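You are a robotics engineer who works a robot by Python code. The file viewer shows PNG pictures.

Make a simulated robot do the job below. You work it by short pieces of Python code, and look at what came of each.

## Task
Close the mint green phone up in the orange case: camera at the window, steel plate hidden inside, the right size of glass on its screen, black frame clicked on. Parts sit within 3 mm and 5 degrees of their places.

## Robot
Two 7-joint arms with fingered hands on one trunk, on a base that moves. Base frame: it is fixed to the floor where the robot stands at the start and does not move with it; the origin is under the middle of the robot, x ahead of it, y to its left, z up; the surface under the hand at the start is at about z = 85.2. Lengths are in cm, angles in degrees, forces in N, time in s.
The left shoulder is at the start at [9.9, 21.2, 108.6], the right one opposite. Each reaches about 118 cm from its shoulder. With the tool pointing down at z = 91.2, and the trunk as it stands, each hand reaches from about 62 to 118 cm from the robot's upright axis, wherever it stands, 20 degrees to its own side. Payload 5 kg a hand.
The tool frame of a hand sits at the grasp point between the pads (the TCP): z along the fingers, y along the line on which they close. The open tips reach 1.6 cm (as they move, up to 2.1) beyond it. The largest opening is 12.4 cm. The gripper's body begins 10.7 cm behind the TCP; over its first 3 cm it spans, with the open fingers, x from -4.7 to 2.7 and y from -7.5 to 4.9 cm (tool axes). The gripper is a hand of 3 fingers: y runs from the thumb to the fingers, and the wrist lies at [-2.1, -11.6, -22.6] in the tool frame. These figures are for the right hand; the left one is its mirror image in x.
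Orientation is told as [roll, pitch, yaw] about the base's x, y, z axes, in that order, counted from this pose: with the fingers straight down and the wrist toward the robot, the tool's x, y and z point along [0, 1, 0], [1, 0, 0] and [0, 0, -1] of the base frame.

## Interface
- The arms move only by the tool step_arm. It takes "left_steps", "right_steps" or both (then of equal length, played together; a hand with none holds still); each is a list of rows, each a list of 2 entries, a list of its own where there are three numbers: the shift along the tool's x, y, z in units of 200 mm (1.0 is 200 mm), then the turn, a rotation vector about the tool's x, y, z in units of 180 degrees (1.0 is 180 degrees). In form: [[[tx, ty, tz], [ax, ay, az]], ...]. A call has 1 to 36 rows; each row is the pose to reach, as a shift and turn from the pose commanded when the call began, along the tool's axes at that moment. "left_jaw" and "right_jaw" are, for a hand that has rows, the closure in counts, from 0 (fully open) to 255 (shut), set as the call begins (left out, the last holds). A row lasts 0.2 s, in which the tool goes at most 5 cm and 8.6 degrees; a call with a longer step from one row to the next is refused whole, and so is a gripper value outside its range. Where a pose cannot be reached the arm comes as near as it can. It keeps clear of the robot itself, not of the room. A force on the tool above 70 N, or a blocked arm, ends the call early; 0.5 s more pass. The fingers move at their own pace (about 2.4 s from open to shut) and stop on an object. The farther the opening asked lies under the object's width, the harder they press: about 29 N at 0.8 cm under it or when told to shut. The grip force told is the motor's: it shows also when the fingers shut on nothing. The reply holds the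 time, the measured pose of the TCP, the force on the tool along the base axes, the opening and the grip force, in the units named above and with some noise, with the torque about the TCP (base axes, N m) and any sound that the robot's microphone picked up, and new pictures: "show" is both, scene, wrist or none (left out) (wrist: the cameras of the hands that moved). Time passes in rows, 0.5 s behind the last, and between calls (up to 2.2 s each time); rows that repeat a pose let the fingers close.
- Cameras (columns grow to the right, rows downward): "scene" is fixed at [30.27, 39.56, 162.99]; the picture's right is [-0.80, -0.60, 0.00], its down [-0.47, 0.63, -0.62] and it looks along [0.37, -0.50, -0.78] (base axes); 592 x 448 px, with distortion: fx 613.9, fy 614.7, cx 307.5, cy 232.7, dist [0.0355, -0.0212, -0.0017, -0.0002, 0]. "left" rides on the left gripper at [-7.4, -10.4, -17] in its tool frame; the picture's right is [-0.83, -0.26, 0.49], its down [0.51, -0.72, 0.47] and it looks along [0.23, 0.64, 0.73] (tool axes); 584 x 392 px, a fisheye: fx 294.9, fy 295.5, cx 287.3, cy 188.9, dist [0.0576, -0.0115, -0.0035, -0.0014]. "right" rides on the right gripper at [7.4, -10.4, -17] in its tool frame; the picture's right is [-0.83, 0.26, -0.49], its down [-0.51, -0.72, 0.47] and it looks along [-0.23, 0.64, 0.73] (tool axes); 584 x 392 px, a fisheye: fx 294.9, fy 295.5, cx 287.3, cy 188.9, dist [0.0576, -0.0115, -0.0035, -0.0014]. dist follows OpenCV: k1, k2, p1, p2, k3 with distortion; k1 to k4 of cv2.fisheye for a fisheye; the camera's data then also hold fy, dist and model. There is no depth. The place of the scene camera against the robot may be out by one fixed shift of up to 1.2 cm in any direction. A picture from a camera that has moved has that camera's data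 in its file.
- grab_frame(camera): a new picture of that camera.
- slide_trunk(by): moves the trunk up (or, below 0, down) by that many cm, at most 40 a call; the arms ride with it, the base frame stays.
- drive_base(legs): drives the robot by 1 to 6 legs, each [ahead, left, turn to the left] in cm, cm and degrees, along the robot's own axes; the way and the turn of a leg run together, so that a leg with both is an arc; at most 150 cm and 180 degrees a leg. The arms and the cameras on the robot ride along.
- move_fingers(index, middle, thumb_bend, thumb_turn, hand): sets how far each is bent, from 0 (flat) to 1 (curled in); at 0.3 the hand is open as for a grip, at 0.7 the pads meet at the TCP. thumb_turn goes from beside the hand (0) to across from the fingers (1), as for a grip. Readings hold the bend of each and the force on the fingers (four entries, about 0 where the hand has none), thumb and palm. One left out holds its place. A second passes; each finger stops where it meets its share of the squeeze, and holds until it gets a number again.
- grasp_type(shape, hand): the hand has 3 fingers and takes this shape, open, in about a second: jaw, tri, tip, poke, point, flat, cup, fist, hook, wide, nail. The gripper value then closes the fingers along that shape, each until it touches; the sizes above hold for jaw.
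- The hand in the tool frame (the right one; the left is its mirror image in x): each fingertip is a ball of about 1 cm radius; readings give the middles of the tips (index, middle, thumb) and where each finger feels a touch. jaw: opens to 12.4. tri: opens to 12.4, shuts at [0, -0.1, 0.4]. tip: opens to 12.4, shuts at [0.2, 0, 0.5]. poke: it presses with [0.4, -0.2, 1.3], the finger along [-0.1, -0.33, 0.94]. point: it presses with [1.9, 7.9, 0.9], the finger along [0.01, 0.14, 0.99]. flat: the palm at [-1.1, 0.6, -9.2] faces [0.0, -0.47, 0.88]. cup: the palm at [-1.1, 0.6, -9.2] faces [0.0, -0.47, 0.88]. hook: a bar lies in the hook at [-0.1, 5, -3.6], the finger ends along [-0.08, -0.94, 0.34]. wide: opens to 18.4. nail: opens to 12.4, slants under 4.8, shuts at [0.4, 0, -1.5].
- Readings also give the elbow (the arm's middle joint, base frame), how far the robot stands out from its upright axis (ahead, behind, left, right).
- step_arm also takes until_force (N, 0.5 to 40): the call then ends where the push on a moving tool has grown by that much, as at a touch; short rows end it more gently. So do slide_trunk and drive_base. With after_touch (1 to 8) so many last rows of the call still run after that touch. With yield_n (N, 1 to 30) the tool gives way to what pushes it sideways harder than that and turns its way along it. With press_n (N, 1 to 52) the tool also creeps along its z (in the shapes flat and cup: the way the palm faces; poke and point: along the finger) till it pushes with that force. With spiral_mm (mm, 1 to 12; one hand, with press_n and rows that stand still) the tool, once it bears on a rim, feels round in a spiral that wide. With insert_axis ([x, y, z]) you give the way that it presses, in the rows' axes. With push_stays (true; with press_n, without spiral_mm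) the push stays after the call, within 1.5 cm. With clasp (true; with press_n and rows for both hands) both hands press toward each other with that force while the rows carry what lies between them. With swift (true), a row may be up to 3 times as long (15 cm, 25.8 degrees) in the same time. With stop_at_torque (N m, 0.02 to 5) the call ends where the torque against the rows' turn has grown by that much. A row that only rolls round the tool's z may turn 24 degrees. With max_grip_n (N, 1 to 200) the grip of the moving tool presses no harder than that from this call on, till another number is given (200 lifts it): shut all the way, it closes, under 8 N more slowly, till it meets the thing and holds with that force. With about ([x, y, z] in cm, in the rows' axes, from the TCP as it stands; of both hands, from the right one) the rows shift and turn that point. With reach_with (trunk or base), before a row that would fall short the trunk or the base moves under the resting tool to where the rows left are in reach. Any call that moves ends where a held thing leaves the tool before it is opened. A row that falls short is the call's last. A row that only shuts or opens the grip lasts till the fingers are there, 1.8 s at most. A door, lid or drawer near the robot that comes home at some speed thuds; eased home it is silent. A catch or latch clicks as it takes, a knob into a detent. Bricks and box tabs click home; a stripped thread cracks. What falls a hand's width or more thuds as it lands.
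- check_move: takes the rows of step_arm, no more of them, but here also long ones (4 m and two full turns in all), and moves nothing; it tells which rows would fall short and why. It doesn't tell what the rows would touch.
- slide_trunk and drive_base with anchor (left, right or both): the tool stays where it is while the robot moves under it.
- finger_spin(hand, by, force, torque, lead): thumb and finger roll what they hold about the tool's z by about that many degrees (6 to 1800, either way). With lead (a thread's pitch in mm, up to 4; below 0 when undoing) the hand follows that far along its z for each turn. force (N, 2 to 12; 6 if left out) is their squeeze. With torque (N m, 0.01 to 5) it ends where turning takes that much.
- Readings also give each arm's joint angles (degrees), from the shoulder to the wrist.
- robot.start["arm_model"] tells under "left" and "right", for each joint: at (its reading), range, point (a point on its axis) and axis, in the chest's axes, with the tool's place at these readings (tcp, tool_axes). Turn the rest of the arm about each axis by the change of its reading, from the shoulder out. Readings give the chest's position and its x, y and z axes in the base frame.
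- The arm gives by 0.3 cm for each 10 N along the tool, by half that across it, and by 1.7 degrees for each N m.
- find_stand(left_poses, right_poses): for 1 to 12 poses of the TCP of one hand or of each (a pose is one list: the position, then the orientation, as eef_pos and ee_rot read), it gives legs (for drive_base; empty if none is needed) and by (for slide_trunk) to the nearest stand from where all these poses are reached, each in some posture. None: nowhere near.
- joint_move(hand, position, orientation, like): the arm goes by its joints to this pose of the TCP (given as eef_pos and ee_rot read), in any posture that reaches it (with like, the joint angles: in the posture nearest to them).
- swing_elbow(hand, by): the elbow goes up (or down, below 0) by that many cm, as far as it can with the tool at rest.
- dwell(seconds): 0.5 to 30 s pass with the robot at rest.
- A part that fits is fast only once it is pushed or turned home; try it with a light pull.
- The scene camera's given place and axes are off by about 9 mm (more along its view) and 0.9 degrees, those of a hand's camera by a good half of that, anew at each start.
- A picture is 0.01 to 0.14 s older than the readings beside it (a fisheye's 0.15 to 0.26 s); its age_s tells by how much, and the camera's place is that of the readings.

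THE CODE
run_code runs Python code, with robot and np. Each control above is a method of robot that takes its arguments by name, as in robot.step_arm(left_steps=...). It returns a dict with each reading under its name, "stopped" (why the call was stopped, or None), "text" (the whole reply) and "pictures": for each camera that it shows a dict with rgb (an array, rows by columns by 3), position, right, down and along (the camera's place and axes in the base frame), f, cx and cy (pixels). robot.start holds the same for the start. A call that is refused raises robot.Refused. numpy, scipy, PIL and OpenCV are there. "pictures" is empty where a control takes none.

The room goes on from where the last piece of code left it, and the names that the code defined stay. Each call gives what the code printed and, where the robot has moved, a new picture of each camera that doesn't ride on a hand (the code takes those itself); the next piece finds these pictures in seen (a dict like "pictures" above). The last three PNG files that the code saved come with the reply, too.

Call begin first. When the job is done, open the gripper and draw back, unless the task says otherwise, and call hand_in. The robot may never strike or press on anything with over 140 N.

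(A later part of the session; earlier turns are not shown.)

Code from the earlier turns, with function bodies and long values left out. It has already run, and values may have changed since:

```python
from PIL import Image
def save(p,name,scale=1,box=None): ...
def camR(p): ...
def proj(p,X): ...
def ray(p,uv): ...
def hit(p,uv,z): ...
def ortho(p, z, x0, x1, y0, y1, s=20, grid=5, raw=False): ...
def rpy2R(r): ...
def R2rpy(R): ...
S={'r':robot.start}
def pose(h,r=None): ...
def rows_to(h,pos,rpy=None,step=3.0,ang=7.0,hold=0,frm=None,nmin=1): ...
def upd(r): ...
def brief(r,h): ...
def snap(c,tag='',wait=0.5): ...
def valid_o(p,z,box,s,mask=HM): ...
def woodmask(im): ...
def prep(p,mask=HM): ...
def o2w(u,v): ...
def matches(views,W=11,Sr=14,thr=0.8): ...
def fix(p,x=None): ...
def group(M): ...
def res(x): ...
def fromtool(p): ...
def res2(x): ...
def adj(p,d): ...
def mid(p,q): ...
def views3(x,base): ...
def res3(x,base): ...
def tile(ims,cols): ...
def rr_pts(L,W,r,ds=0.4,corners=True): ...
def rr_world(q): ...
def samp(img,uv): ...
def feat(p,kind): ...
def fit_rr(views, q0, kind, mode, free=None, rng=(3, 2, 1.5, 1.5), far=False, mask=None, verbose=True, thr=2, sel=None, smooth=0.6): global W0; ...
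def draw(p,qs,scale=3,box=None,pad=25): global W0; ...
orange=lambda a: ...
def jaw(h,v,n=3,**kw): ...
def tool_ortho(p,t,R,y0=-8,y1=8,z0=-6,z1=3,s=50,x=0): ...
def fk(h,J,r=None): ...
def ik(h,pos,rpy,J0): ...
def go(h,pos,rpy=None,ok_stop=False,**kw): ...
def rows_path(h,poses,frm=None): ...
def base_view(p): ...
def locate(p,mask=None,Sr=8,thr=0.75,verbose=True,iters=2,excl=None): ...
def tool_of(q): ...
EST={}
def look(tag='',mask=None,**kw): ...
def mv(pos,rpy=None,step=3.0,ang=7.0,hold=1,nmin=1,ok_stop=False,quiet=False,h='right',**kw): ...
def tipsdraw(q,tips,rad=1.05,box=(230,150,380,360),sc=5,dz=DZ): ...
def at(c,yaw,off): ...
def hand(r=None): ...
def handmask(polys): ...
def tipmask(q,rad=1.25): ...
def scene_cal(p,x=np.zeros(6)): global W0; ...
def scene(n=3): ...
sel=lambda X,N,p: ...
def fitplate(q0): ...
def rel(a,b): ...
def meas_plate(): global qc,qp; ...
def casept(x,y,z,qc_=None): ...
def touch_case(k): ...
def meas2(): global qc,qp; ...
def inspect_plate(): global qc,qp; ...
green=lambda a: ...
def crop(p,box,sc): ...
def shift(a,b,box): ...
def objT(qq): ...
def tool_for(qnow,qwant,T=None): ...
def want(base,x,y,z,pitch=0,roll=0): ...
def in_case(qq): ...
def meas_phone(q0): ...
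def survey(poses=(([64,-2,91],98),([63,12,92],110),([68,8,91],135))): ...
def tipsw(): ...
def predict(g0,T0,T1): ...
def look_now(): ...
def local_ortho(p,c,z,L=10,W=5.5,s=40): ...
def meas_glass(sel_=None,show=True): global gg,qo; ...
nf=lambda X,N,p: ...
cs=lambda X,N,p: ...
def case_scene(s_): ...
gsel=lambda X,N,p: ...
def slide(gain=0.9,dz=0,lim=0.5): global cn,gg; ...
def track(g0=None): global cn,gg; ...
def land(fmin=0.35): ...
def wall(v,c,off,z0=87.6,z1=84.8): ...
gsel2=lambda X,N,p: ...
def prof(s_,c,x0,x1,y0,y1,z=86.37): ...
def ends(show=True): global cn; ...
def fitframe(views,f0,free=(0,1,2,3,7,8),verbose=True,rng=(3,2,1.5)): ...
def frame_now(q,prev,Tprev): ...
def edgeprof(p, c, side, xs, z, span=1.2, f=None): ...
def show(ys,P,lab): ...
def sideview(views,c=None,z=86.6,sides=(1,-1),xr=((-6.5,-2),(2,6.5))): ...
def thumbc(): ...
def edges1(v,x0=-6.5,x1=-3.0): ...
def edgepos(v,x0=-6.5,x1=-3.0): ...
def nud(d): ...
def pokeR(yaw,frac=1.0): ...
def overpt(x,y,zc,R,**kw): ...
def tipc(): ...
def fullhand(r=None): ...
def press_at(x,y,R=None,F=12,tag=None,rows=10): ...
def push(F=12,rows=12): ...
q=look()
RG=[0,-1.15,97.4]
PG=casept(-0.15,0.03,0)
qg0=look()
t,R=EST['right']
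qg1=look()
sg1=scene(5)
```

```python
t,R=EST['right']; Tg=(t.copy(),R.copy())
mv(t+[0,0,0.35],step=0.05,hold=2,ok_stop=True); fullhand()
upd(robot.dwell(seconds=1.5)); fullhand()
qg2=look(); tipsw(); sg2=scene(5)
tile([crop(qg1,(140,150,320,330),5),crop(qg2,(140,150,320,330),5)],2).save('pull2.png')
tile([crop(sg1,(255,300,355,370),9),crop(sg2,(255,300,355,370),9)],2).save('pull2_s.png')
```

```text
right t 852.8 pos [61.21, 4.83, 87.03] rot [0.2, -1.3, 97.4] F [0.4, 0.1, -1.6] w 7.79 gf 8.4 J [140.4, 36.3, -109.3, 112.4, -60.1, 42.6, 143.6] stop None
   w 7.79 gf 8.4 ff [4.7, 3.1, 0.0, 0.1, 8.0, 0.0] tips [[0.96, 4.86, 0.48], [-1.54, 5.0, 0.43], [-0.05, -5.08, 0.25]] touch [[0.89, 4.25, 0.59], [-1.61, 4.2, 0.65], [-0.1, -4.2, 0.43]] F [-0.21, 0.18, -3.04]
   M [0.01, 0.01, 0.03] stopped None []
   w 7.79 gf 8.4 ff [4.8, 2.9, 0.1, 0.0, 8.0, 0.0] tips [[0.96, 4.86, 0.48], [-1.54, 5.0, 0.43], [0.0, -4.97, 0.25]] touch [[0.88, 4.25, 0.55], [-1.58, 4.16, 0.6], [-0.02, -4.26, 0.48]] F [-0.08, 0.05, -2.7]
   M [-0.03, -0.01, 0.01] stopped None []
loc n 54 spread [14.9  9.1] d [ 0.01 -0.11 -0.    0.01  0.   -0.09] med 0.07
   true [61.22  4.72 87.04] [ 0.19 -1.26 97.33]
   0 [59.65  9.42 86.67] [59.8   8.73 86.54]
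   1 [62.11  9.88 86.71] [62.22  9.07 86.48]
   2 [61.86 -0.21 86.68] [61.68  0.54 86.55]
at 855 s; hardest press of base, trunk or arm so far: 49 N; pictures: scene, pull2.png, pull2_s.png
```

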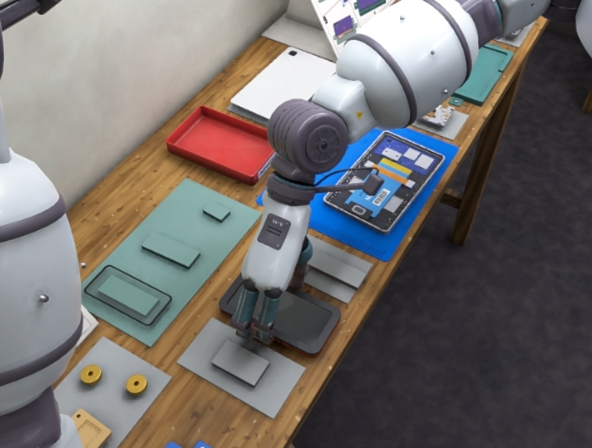

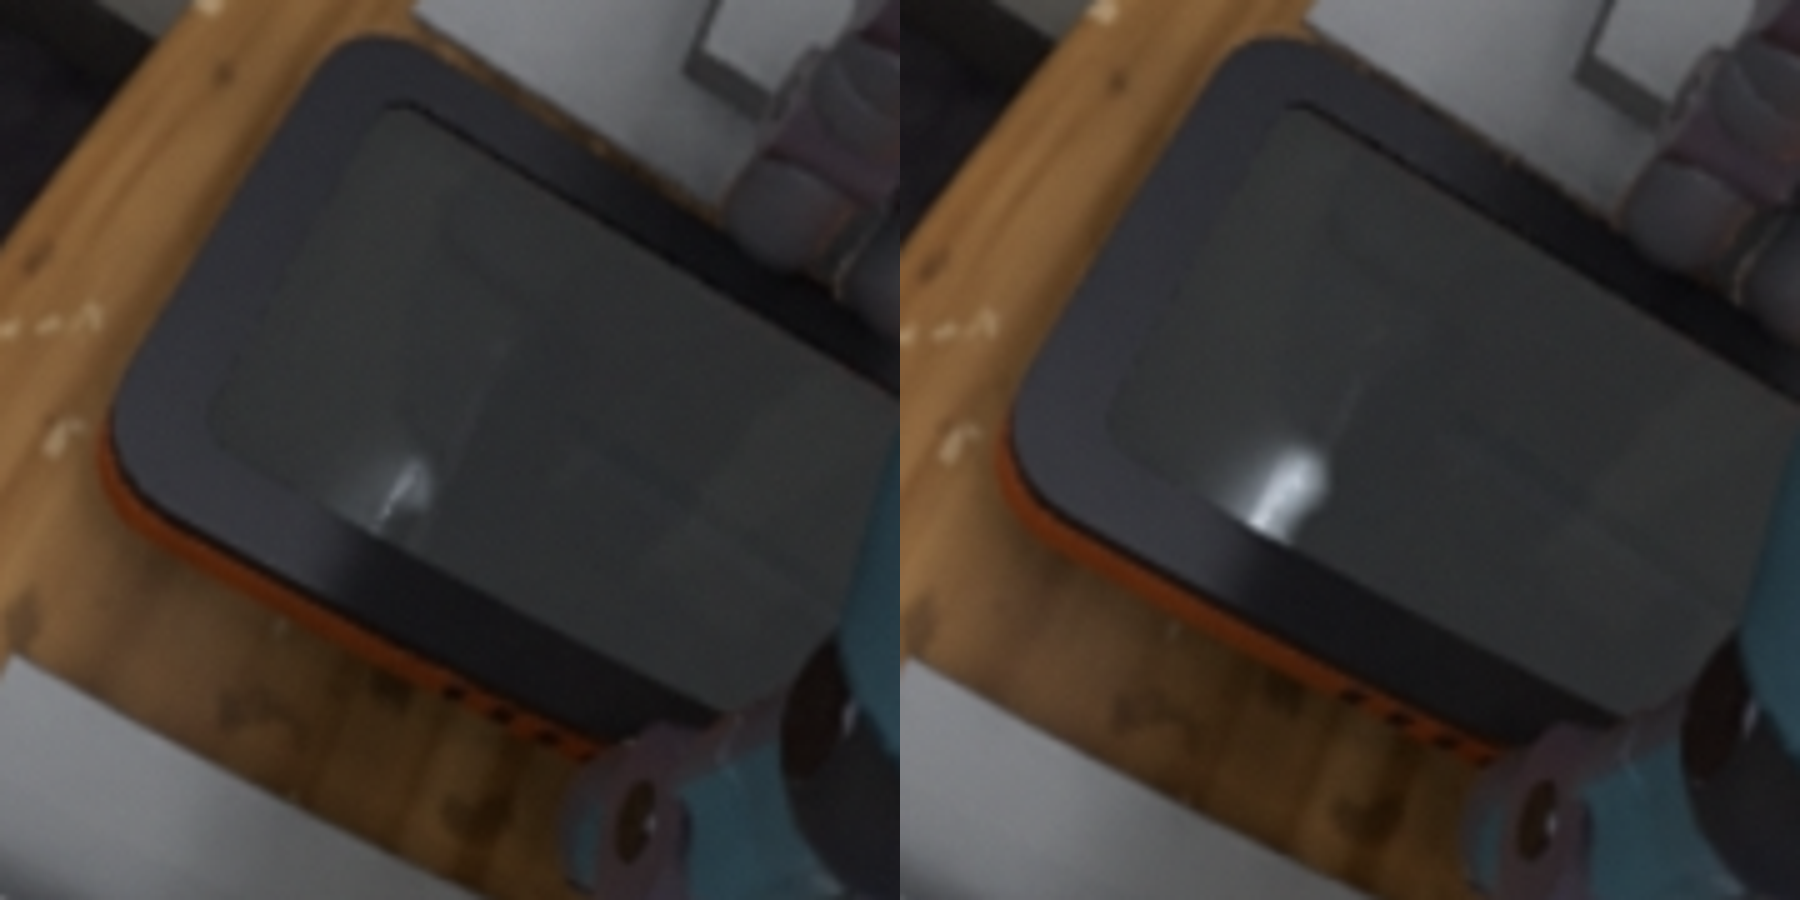

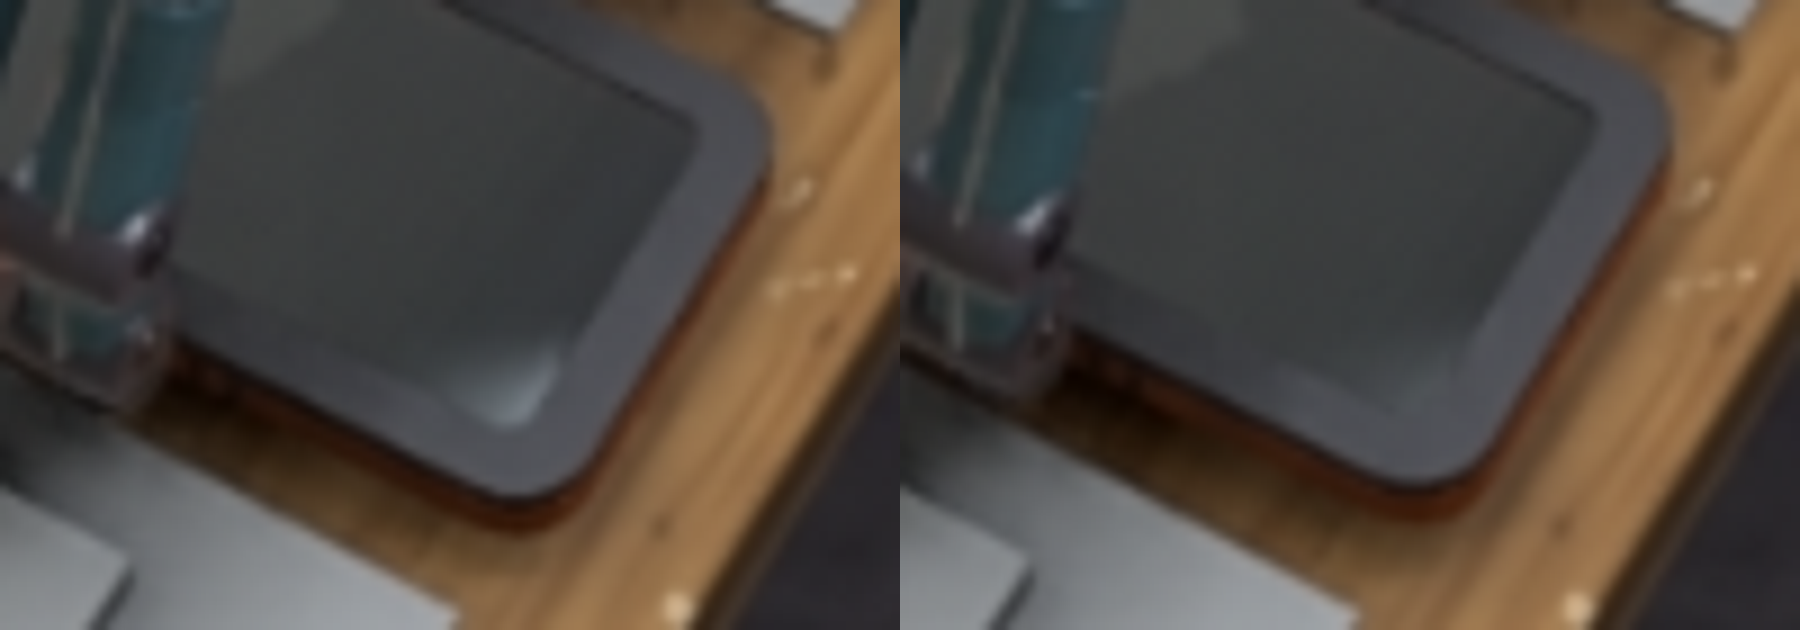

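```python
t,R=EST['right']
mv([t[0],t[1],Tg[0][2]-0.02],step=0.04,hold=2,ok_stop=True); fullhand()
upd(robot.dwell(seconds=1.0)); fullhand()
if S['r']['right_mean force'][2]<-0.8:
    look_now(); t,R=EST['right']; mv(t-[0,0,0.1],step=0.03,hold=3,ok_stop=True); fullhand()
print('Fz',S['r'].get('right_mean force'))
```

```text
right t 856.7 pos [61.22, 4.85, 86.8] rot [0.2, -1.3, 97.4] F [0.2, -0.1, -1.0] w 7.79 gf 7.6 J [140.2, 36.3, -109.4, 112.3, -60.2, 42.5, 143.5] stop None
   w 7.79 gf 7.6 ff [4.9, 3.2, 0.1, 0.0, 8.1, 0.1] tips [[0.96, 4.86, 0.48], [-1.54, 5.0, 0.43], [0.0, -4.97, 0.25]] touch [[0.96, 4.21, 0.59], [-1.63, 4.2, 0.55], [-0.01, -4.25, 0.36]] F [-0.13, 0.46, -1.05]
   M [0.03, 0.01, -0.02] stopped None []
   w 7.79 gf 8.0 ff [5.0, 3.1, 0.0, 0.0, 8.1, 0.0] tips [[0.96, 4.86, 0.48], [-1.54, 5.0, 0.43], [0.0, -4.97, 0.25]] touch [[0.9, 4.19, 0.63], [-1.55, 4.23, 0.62], [0.03, -4.21, 0.4]] F [-0.06, 0.26, -0.95]
   M [0.03, -0.02, 0.02] stopped None []
loc n 55 spread [14.8  9.5] d [-0.07 -0.04 -0.05  0.03 -0.02 -0.06] med 0.07
right t 859.2 pos [61.23, 4.86, 86.75] rot [0.2, -1.2, 97.4] F [0.0, 0.0, 1.5] w 7.79 gf 8.0 J [140.2, 36.2, -109.4, 112.2, -60.2, 42.5, 143.4] stop None
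   w 7.79 gf 8.0 ff [5.3, 3.2, 0.1, 0.1, 8.3, 0.1] tips [[0.96, 4.86, 0.48], [-1.57, 5.0, 0.41], [-0.02, -5.03, 0.45]] touch [[0.87, 4.18, 0.46], [-1.63, 4.22, 0.45], [-0.02, -4.23, 0.36]] F [0.43, 0.88, 1.36]
   M [-0.05, 0.01, 0.02] stopped None []
Fz [0.43, 0.88, 1.36]
at 859 s; hardest press of base, trunk or arm so far: 49 N; pictures: scene
```

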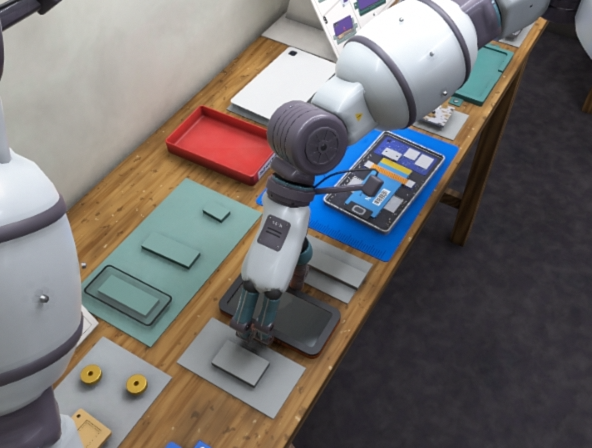

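```python
jaw('right',70,6); fullhand()
look(); t,R=EST['right']
mv(t+[0,0,2.0],step=0.3,until_force=3,ok_stop=True); fullhand()
look(); t,R=EST['right']
mv(t+[0,0,4],step=1.5,quiet=True)
jaw('right',0,6,max_grip_n=200)
VD=survey((([65,10,93],100),([71,12,91],100),([66,3,93],85),([64,-2,91],98),([64,18,91],98),([70,14,91],120)))
for v in VD: v['mask']=tipmask(v)
fD=fitframe(VD,np.array([61.4,4.8,86.5,7.3,16.71,8.4,1.37,0,0]),free=(0,1,2,3,7,8))
def bright(im,k=2.2): return Image.fromarray(np.clip(np.array(im).astype(float)*k,0,255).astype(np.uint8))
tile([bright(draw(v,[fD],3)) for v in (VD[0],VD[1],VD[3],VD[5])],2).save('f_survD2.png')
```

```text
w 8.87 gf 0.1 ff [0.0, 0.1, 0.1, 0.1, 0.1, 0.0] tips [[0.91, 5.51, 0.45], [-1.61, 5.42, 0.45], [-0.01, -5.75, 0.32]] touch None F [0.4, 0.0, 0.42]
   M [0.02, -0.01, -0.02] stopped None []
loc n 52 spread [13.4  9.2] d [-0.02 -0.08 -0.04  0.02 -0.03 -0.05] med 0.08
   true [61.24  4.73 86.69] [ 0.16 -1.31 97.31]
right t 863.8 pos [61.34, 4.79, 88.83] rot [0.2, -1.3, 97.4] F [0.4, 0.5, -0.5] w 8.81 gf 0.1 J [141.4, 36.6, -108.3, 112.4, -59.1, 43.9, 143.9] stop None
   w 8.81 gf 0.1 ff [0.0, 0.1, 0.0, 0.1, 0.0, 0.0] tips [[0.91, 5.51, 0.45], [-1.61, 5.42, 0.45], [-0.03, -5.58, 0.26]] touch None F [0.4, 0.5, -0.5]
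   M [-0.03, -0.01, -0.02] stopped None []
loc n 62 spread [17.9  8.2] d [-0.07 -0.03 -0.12  0.02  0.04 -0.06] med 0.08
   true [61.22  4.71 88.72] [ 0.14 -1.31 97.35]
loc n 115 spread [18.   4.7] d [-0.05 -0.12 -0.04 -0.07 -0.02  0.05] med 0.06
   true [64.94  9.96 93.1 ] [ -0.16   0.1  100.21]
loc n 148 spread [16.4  5.7] d [-0.03 -0.1  -0.07 -0.12 -0.02  0.09] med 0.06
   true [70.95 11.91 90.9 ] [ -0.13   0.1  100.27]
loc n 164 spread [18.3 11. ] d [ 0.03 -0.09 -0.04 -0.06 -0.06 -0.01] med 0.06
   true [65.96  3.21 93.15] [ 0.01 -0.05 85.01]
loc n 109 spread [16.5 11.1] d [-0.01  0.02 -0.11 -0.04  0.07 -0.05] med 0.05
   true [63.88 -1.92 90.99] [ 0.2  -0.02 97.58]
loc n 82 spread [16.3  1.9] d [-0.09 -0.11 -0.04 -0.05  0.03  0.06] med 0.06
   true [64.04 17.79 90.9 ] [ 0.14 -0.06 98.16]
loc n 81 spread [5.6 3.7] d [-0.05 -0.07 -0.05 -0.04 -0.01  0.09] med 0.05
   true [69.97 14.   91.05] [ -0.29  -0.04 120.3 ]
[61.456  4.704 86.507  7.326 16.71   8.4    1.37  -0.575  0.162] n 379 med 0.105
at 891 s; hardest press of base, trunk or arm so far: 49 N; pictures: scene, f_survD2.png
```

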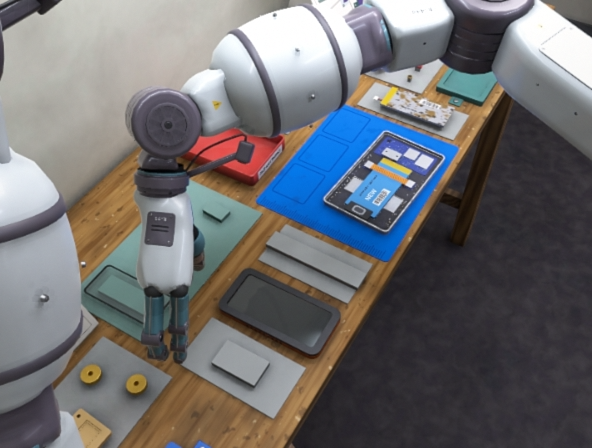

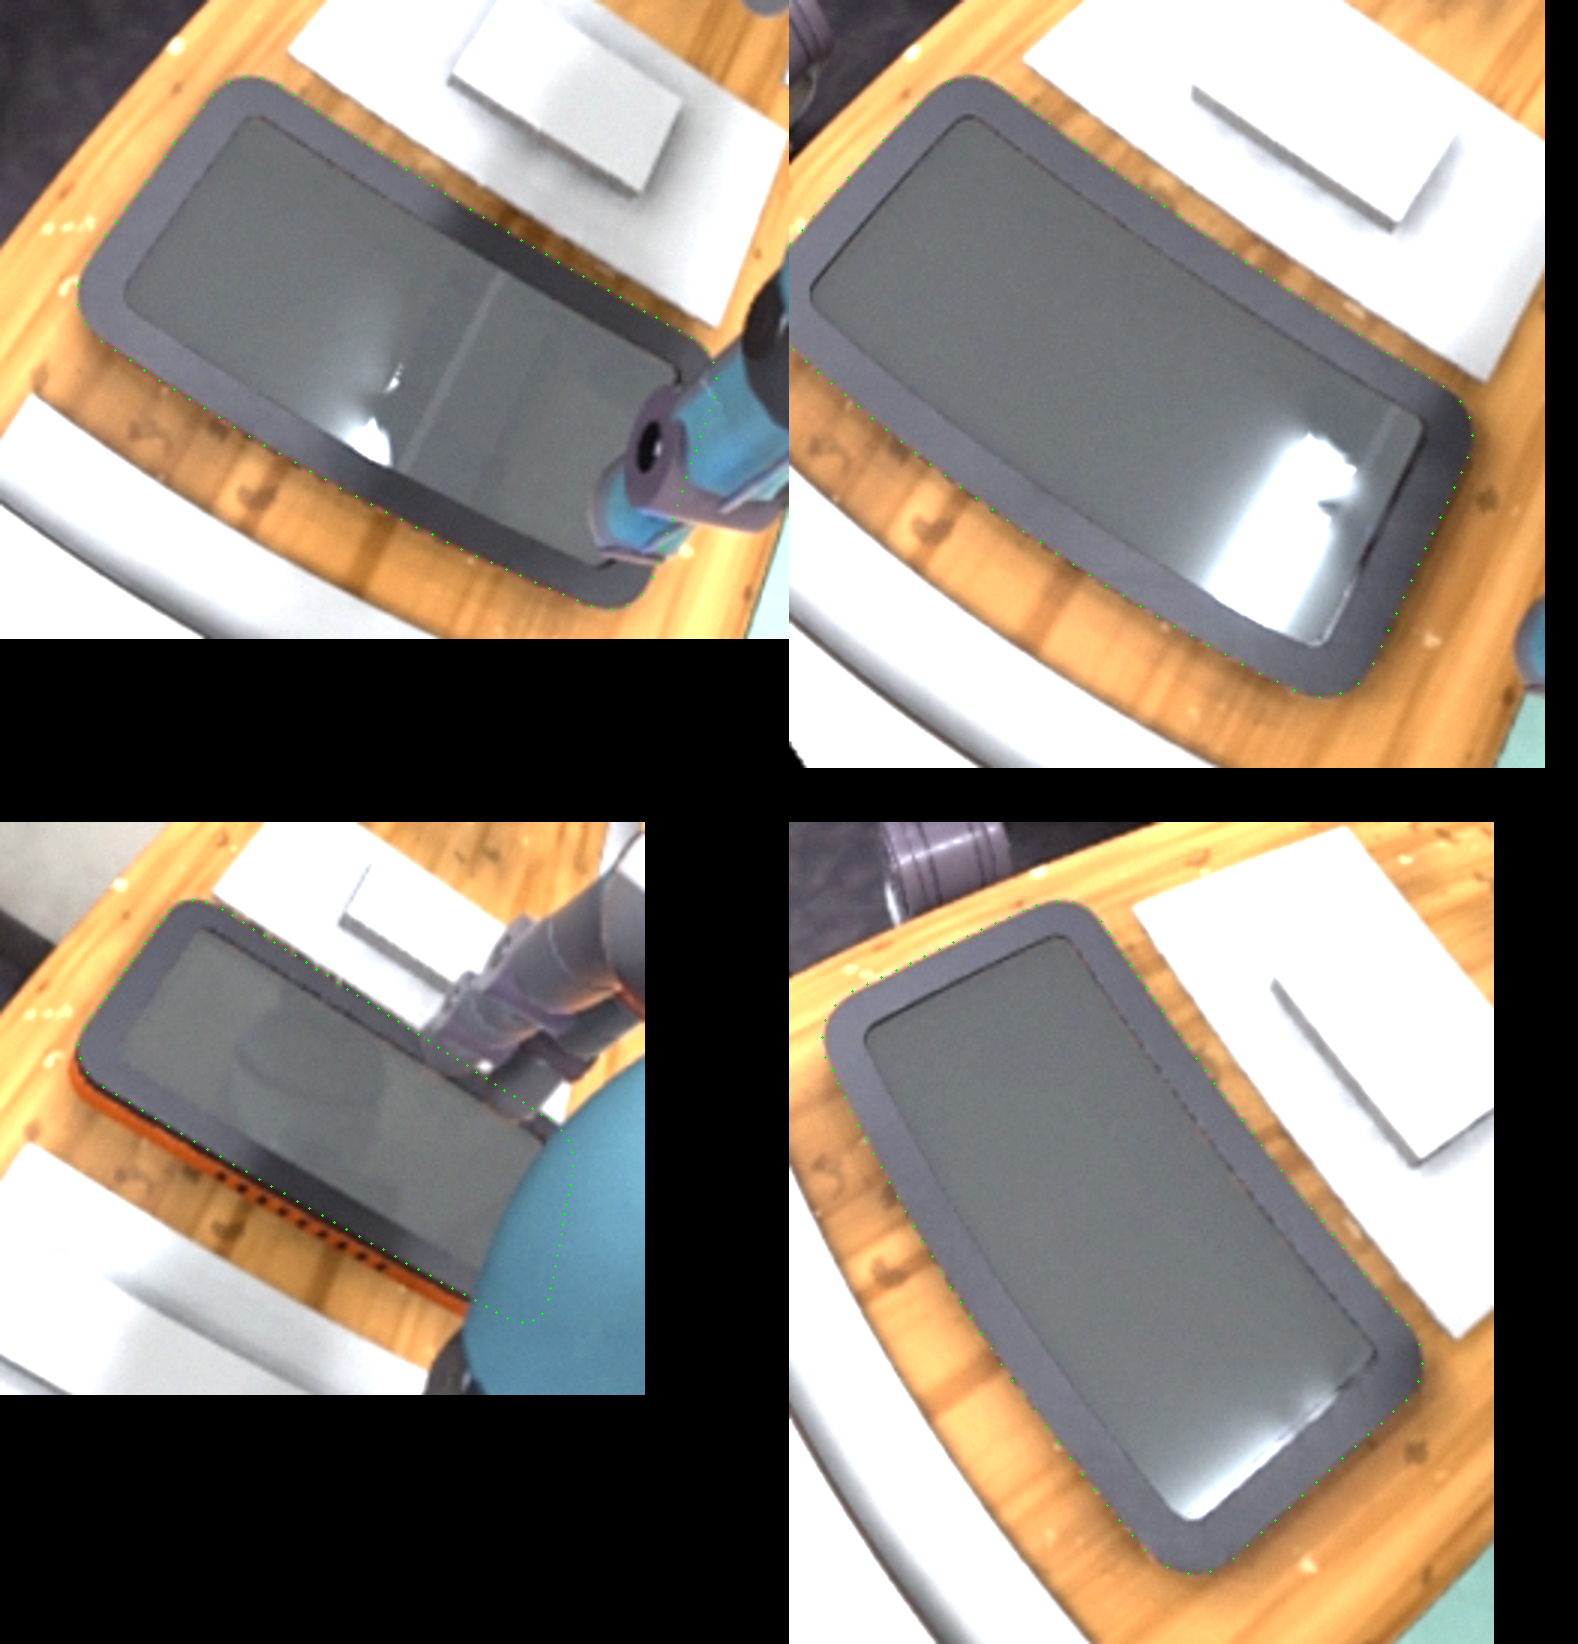

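```python
def band(v,axis,side):
    d=np.linspace(-0.6,0.4,21); half=(7.22,3.11)[axis]; al=np.linspace(-2,2,21) if axis==0 else np.linspace(-6,-3,21)
    X=np.array([[casept(*((side*(half+u),a) if axis==0 else (a,side*(half+u))),86.45,fD) for u in d] for a in al]); uv=proj(v,X)
    ok=(samp(v['mask'].astype(float),uv[:,10])>250)&(uv[:,10,0]>4)&(uv[:,10,1]<387)
    if ok.sum()<8: return
    cam=rel(np.r_[v['position'][:2],0,0],fD); tn=side*(side*half-cam[axis])/(v['position'][2]-86.45)
    print('xy'[axis],'%+d'%side,'t%+.2f'%tn,' '.join('%3d'%g for g in samp(v['rgb'][...,1].astype(float),uv[ok]).mean(0)))
print('mm         ',' '.join('%3.1f'%abs(u*10) for u in np.linspace(-0.6,0.4,21)))
for axis in (0,1):
    for side in (1,-1):
        for v in VD: band(v,axis,side)
t,R=EST['right']
mv([66,6,100],[0,0,110],quiet=True)
mv([62,-12,108],[0,0,110]); fullhand()
sE=scene(5); crop(sE,(60,150,420,440),3).save('final_scene.png')
```

```text
mm          6.0 5.5 5.0 4.5 4.0 3.5 3.0 2.5 2.0 1.5 1.0 0.5 0.0 0.5 1.0 1.5 2.0 2.5 3.0 3.5 4.0
x +1 t+0.17  63  61  59  58  57  57  56  53  47  40  35  34  35  38  40  41  40  40  40  39  39
x +1 t+0.52  48  48  48  48  48  46  43  37  30  23  19  18  21  26  30  34  35  36  36  37  37
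x +1 t+0.01  77  79  82  84  87  90  94  96  95  97 103 104  88  67  55  53  54  55  55  54  54
x -1 t+0.19  53  53  53  52  52  52  52  51  51  51  50  49  48  50  53  56  57  57  57  56  56
x -1 t+0.51  52  52  52  52  52  51  50  50  50  50  48  43  36  38  47  54  56  56  56  55  55
x -1 t+0.09  50  49  49  49  49  48  48  48  48  47  47  46  46  47  49  50  50  50  50  50  50
x -1 t+0.08  57  57  57  57  56  56  56  55  55  55  54  53  50  49  47  47  48  48  48  48  48
x -1 t+0.20  47  47  48  47  47  47  47  46  46  46  45  42  37  40  45  46  46  46  46  45  45
x -1 t+0.66  53  52  52  52  51  51  51  51  50  48  44  37  34  39  49  56  58  58  58  58  58
y +1 t+0.38  51  51  52  52  51  51  51  51  51  51  49  47  44  44  46  50  53  53  53  53  53
y +1 t+0.37  51  51  51  51  51  51  51  51  50  50  49  47  44  44  47  50  51  51  50  50  50
y +1 t+0.58  51  51  50  50  50  49  49  49  48  46  42  37  33  32  35  39  42  44  44  44  43
y +1 t+0.95  54  53  53  52  52  52  51  51  49  47  44  40  36  35  35  37  39  41  42  43  43
y +1 t+0.04  48  48  48  48  48  47  47  47  46  46  45  45  44  46  47  47  48  48  48  48  48
y +1 t+0.35  53  53  53  52  52  52  52  52  52  52  51  49  46  46  49  51  52  52  52  52  51
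y -1 t-0.12  54  54  54  54  54  54  54  54  53  53  52  52  52  54  57  58  57  57  57  58  57
y -1 t-0.08  54  54  54  53  53  53  53  53  53  52  52  51  49  51  54  55  56  56  56  55  55
y -1 t-0.32  51  51  51  51  51  51  51  51  51  51  51  51  52  54  56  57  57  57  57  57  57
y -1 t-0.66  56  55  55  55  55  55  55  54  54  53  52  51  50  49  48  49  49  49  49  49  49
y -1 t-0.06  55  55  55  55  54  54  54  54  54  53  53  52  51  52  55  56  57  56  56  56  57
right t 896.6 pos [62.18, -11.88, 107.94] rot [0.2, 0.3, 109.8] F [0.0, 0.2, 0.2] w 11.66 gf 0.1 J [150.4, 50.1, -94.9, 104.4, -41.4, 77.8, 124.6] stop None
   w 11.66 gf 0.1 ff [0.0, 0.1, 0.0, 0.0, 0.1, 0.0] tips [[0.9, 7.12, 0.38], [-1.51, 7.11, 0.45], [0.04, -7.19, 0.22]] touch None F [0.0, 0.2, 0.2]
   M [0.0, 0.06, 0.0] stopped None []
at 897 s; hardest press of base, trunk or arm so far: 49 N; pictures: scene, final_scene.png
```

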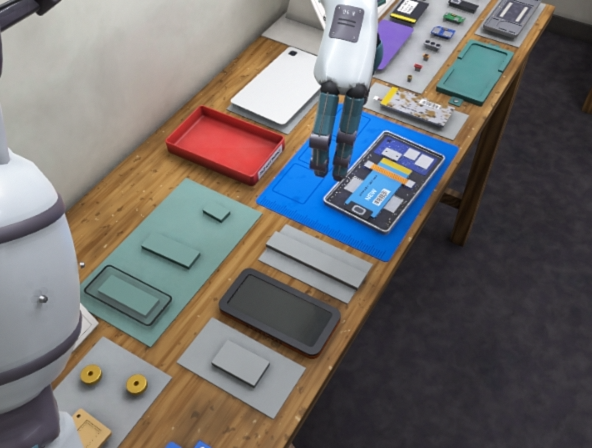

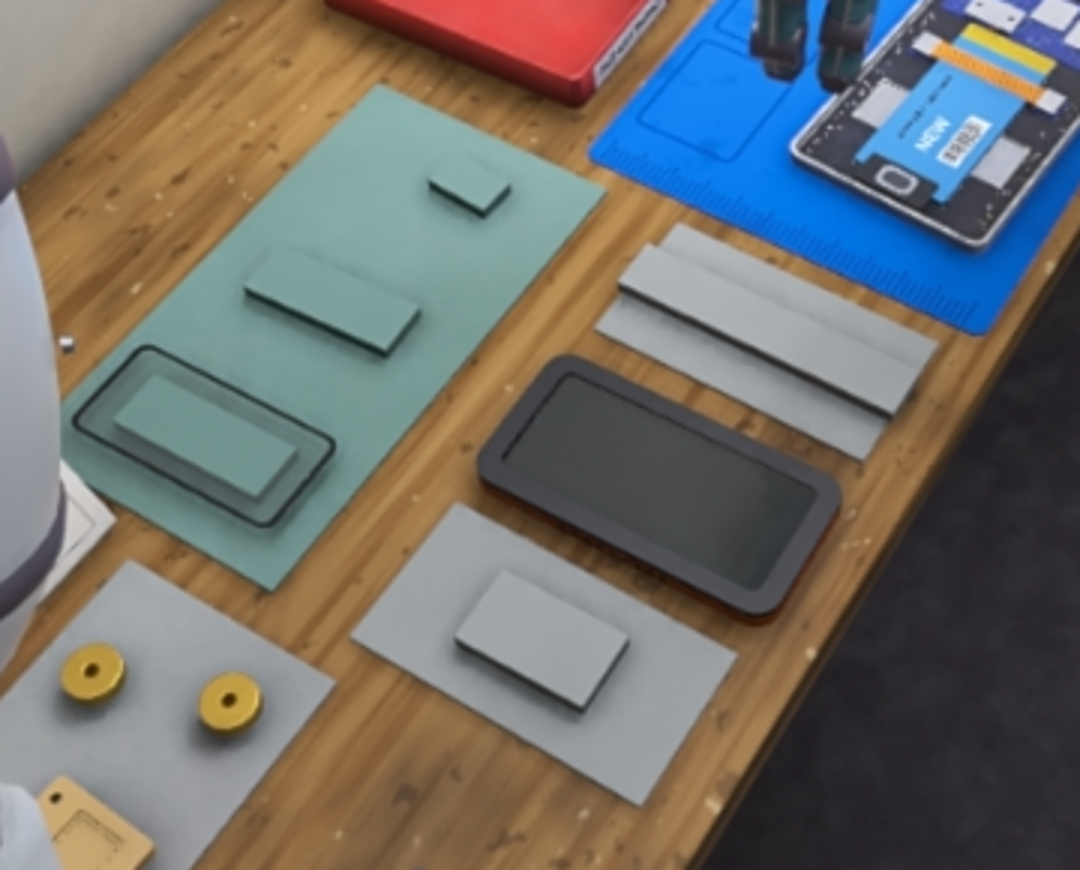

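```python
upd(robot.dwell(seconds=2)); fullhand()
st=robot.start['pictures']['scene']['rgb'] if robot.start.get('pictures') else None
sE=scene(4)
tile([Image.fromarray(st).resize((888,672),Image.BICUBIC),Image.fromarray(sE['rgb']).resize((888,672),Image.BICUBIC)],2).save('final_cmp.png')
```

```text
w 11.66 gf 0.0 ff [0.0, 0.1, 0.0, 0.1, 0.1, 0.1] tips [[0.9, 7.12, 0.38], [-1.51, 7.11, 0.45], [0.04, -7.19, 0.22]] touch None F [-0.05, 0.14, -0.03]
   M [0.0, 0.0, 0.03] stopped None []
at 901 s; hardest press of base, trunk or arm so far: 49 N; pictures: scene, final_cmp.png
```

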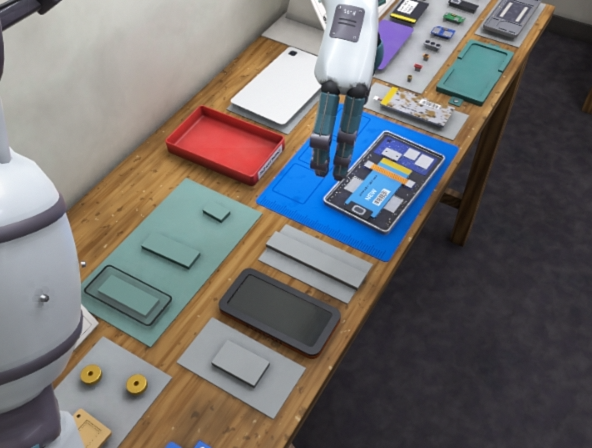

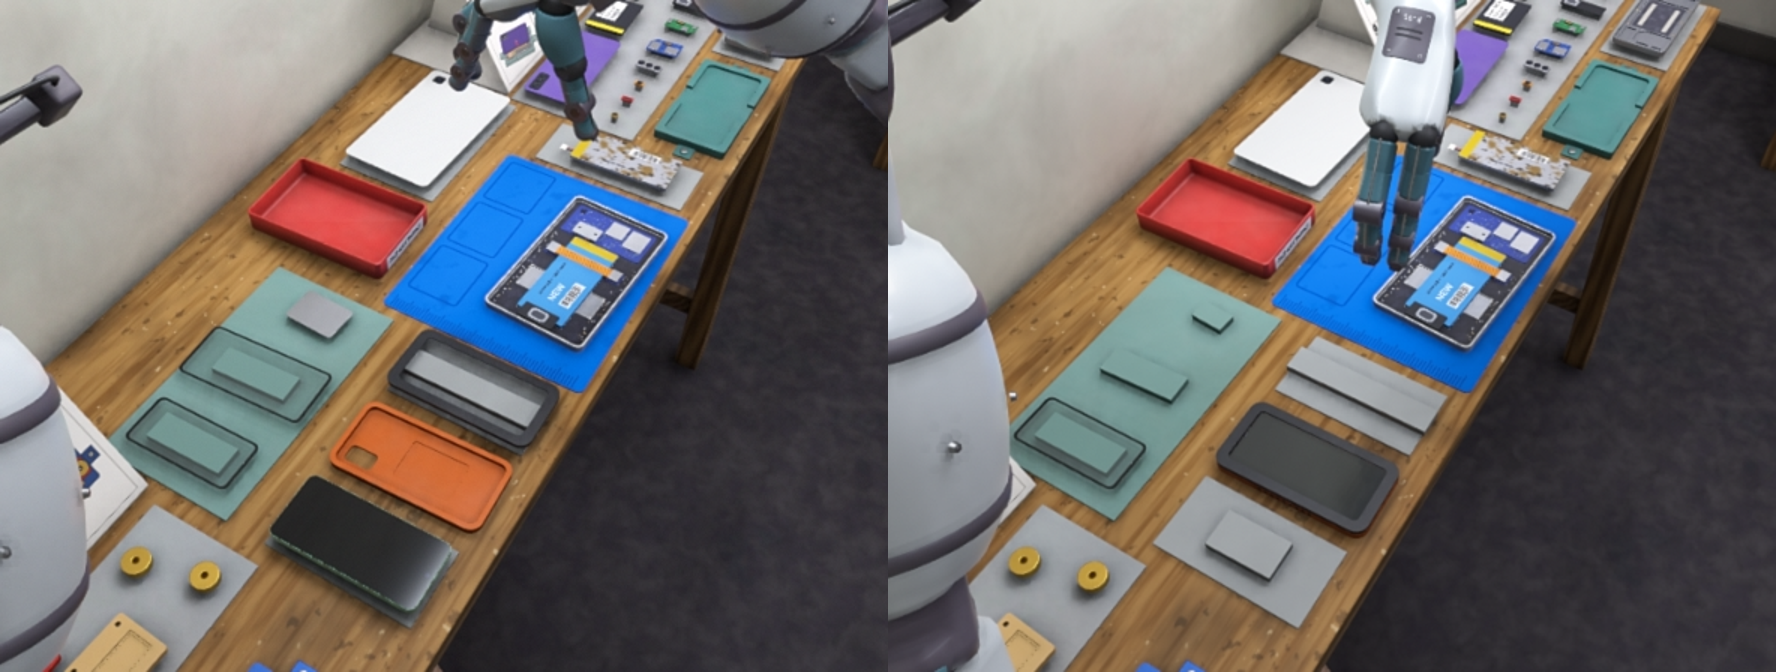

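Request:
hand_in()

```text
Handed in.
```

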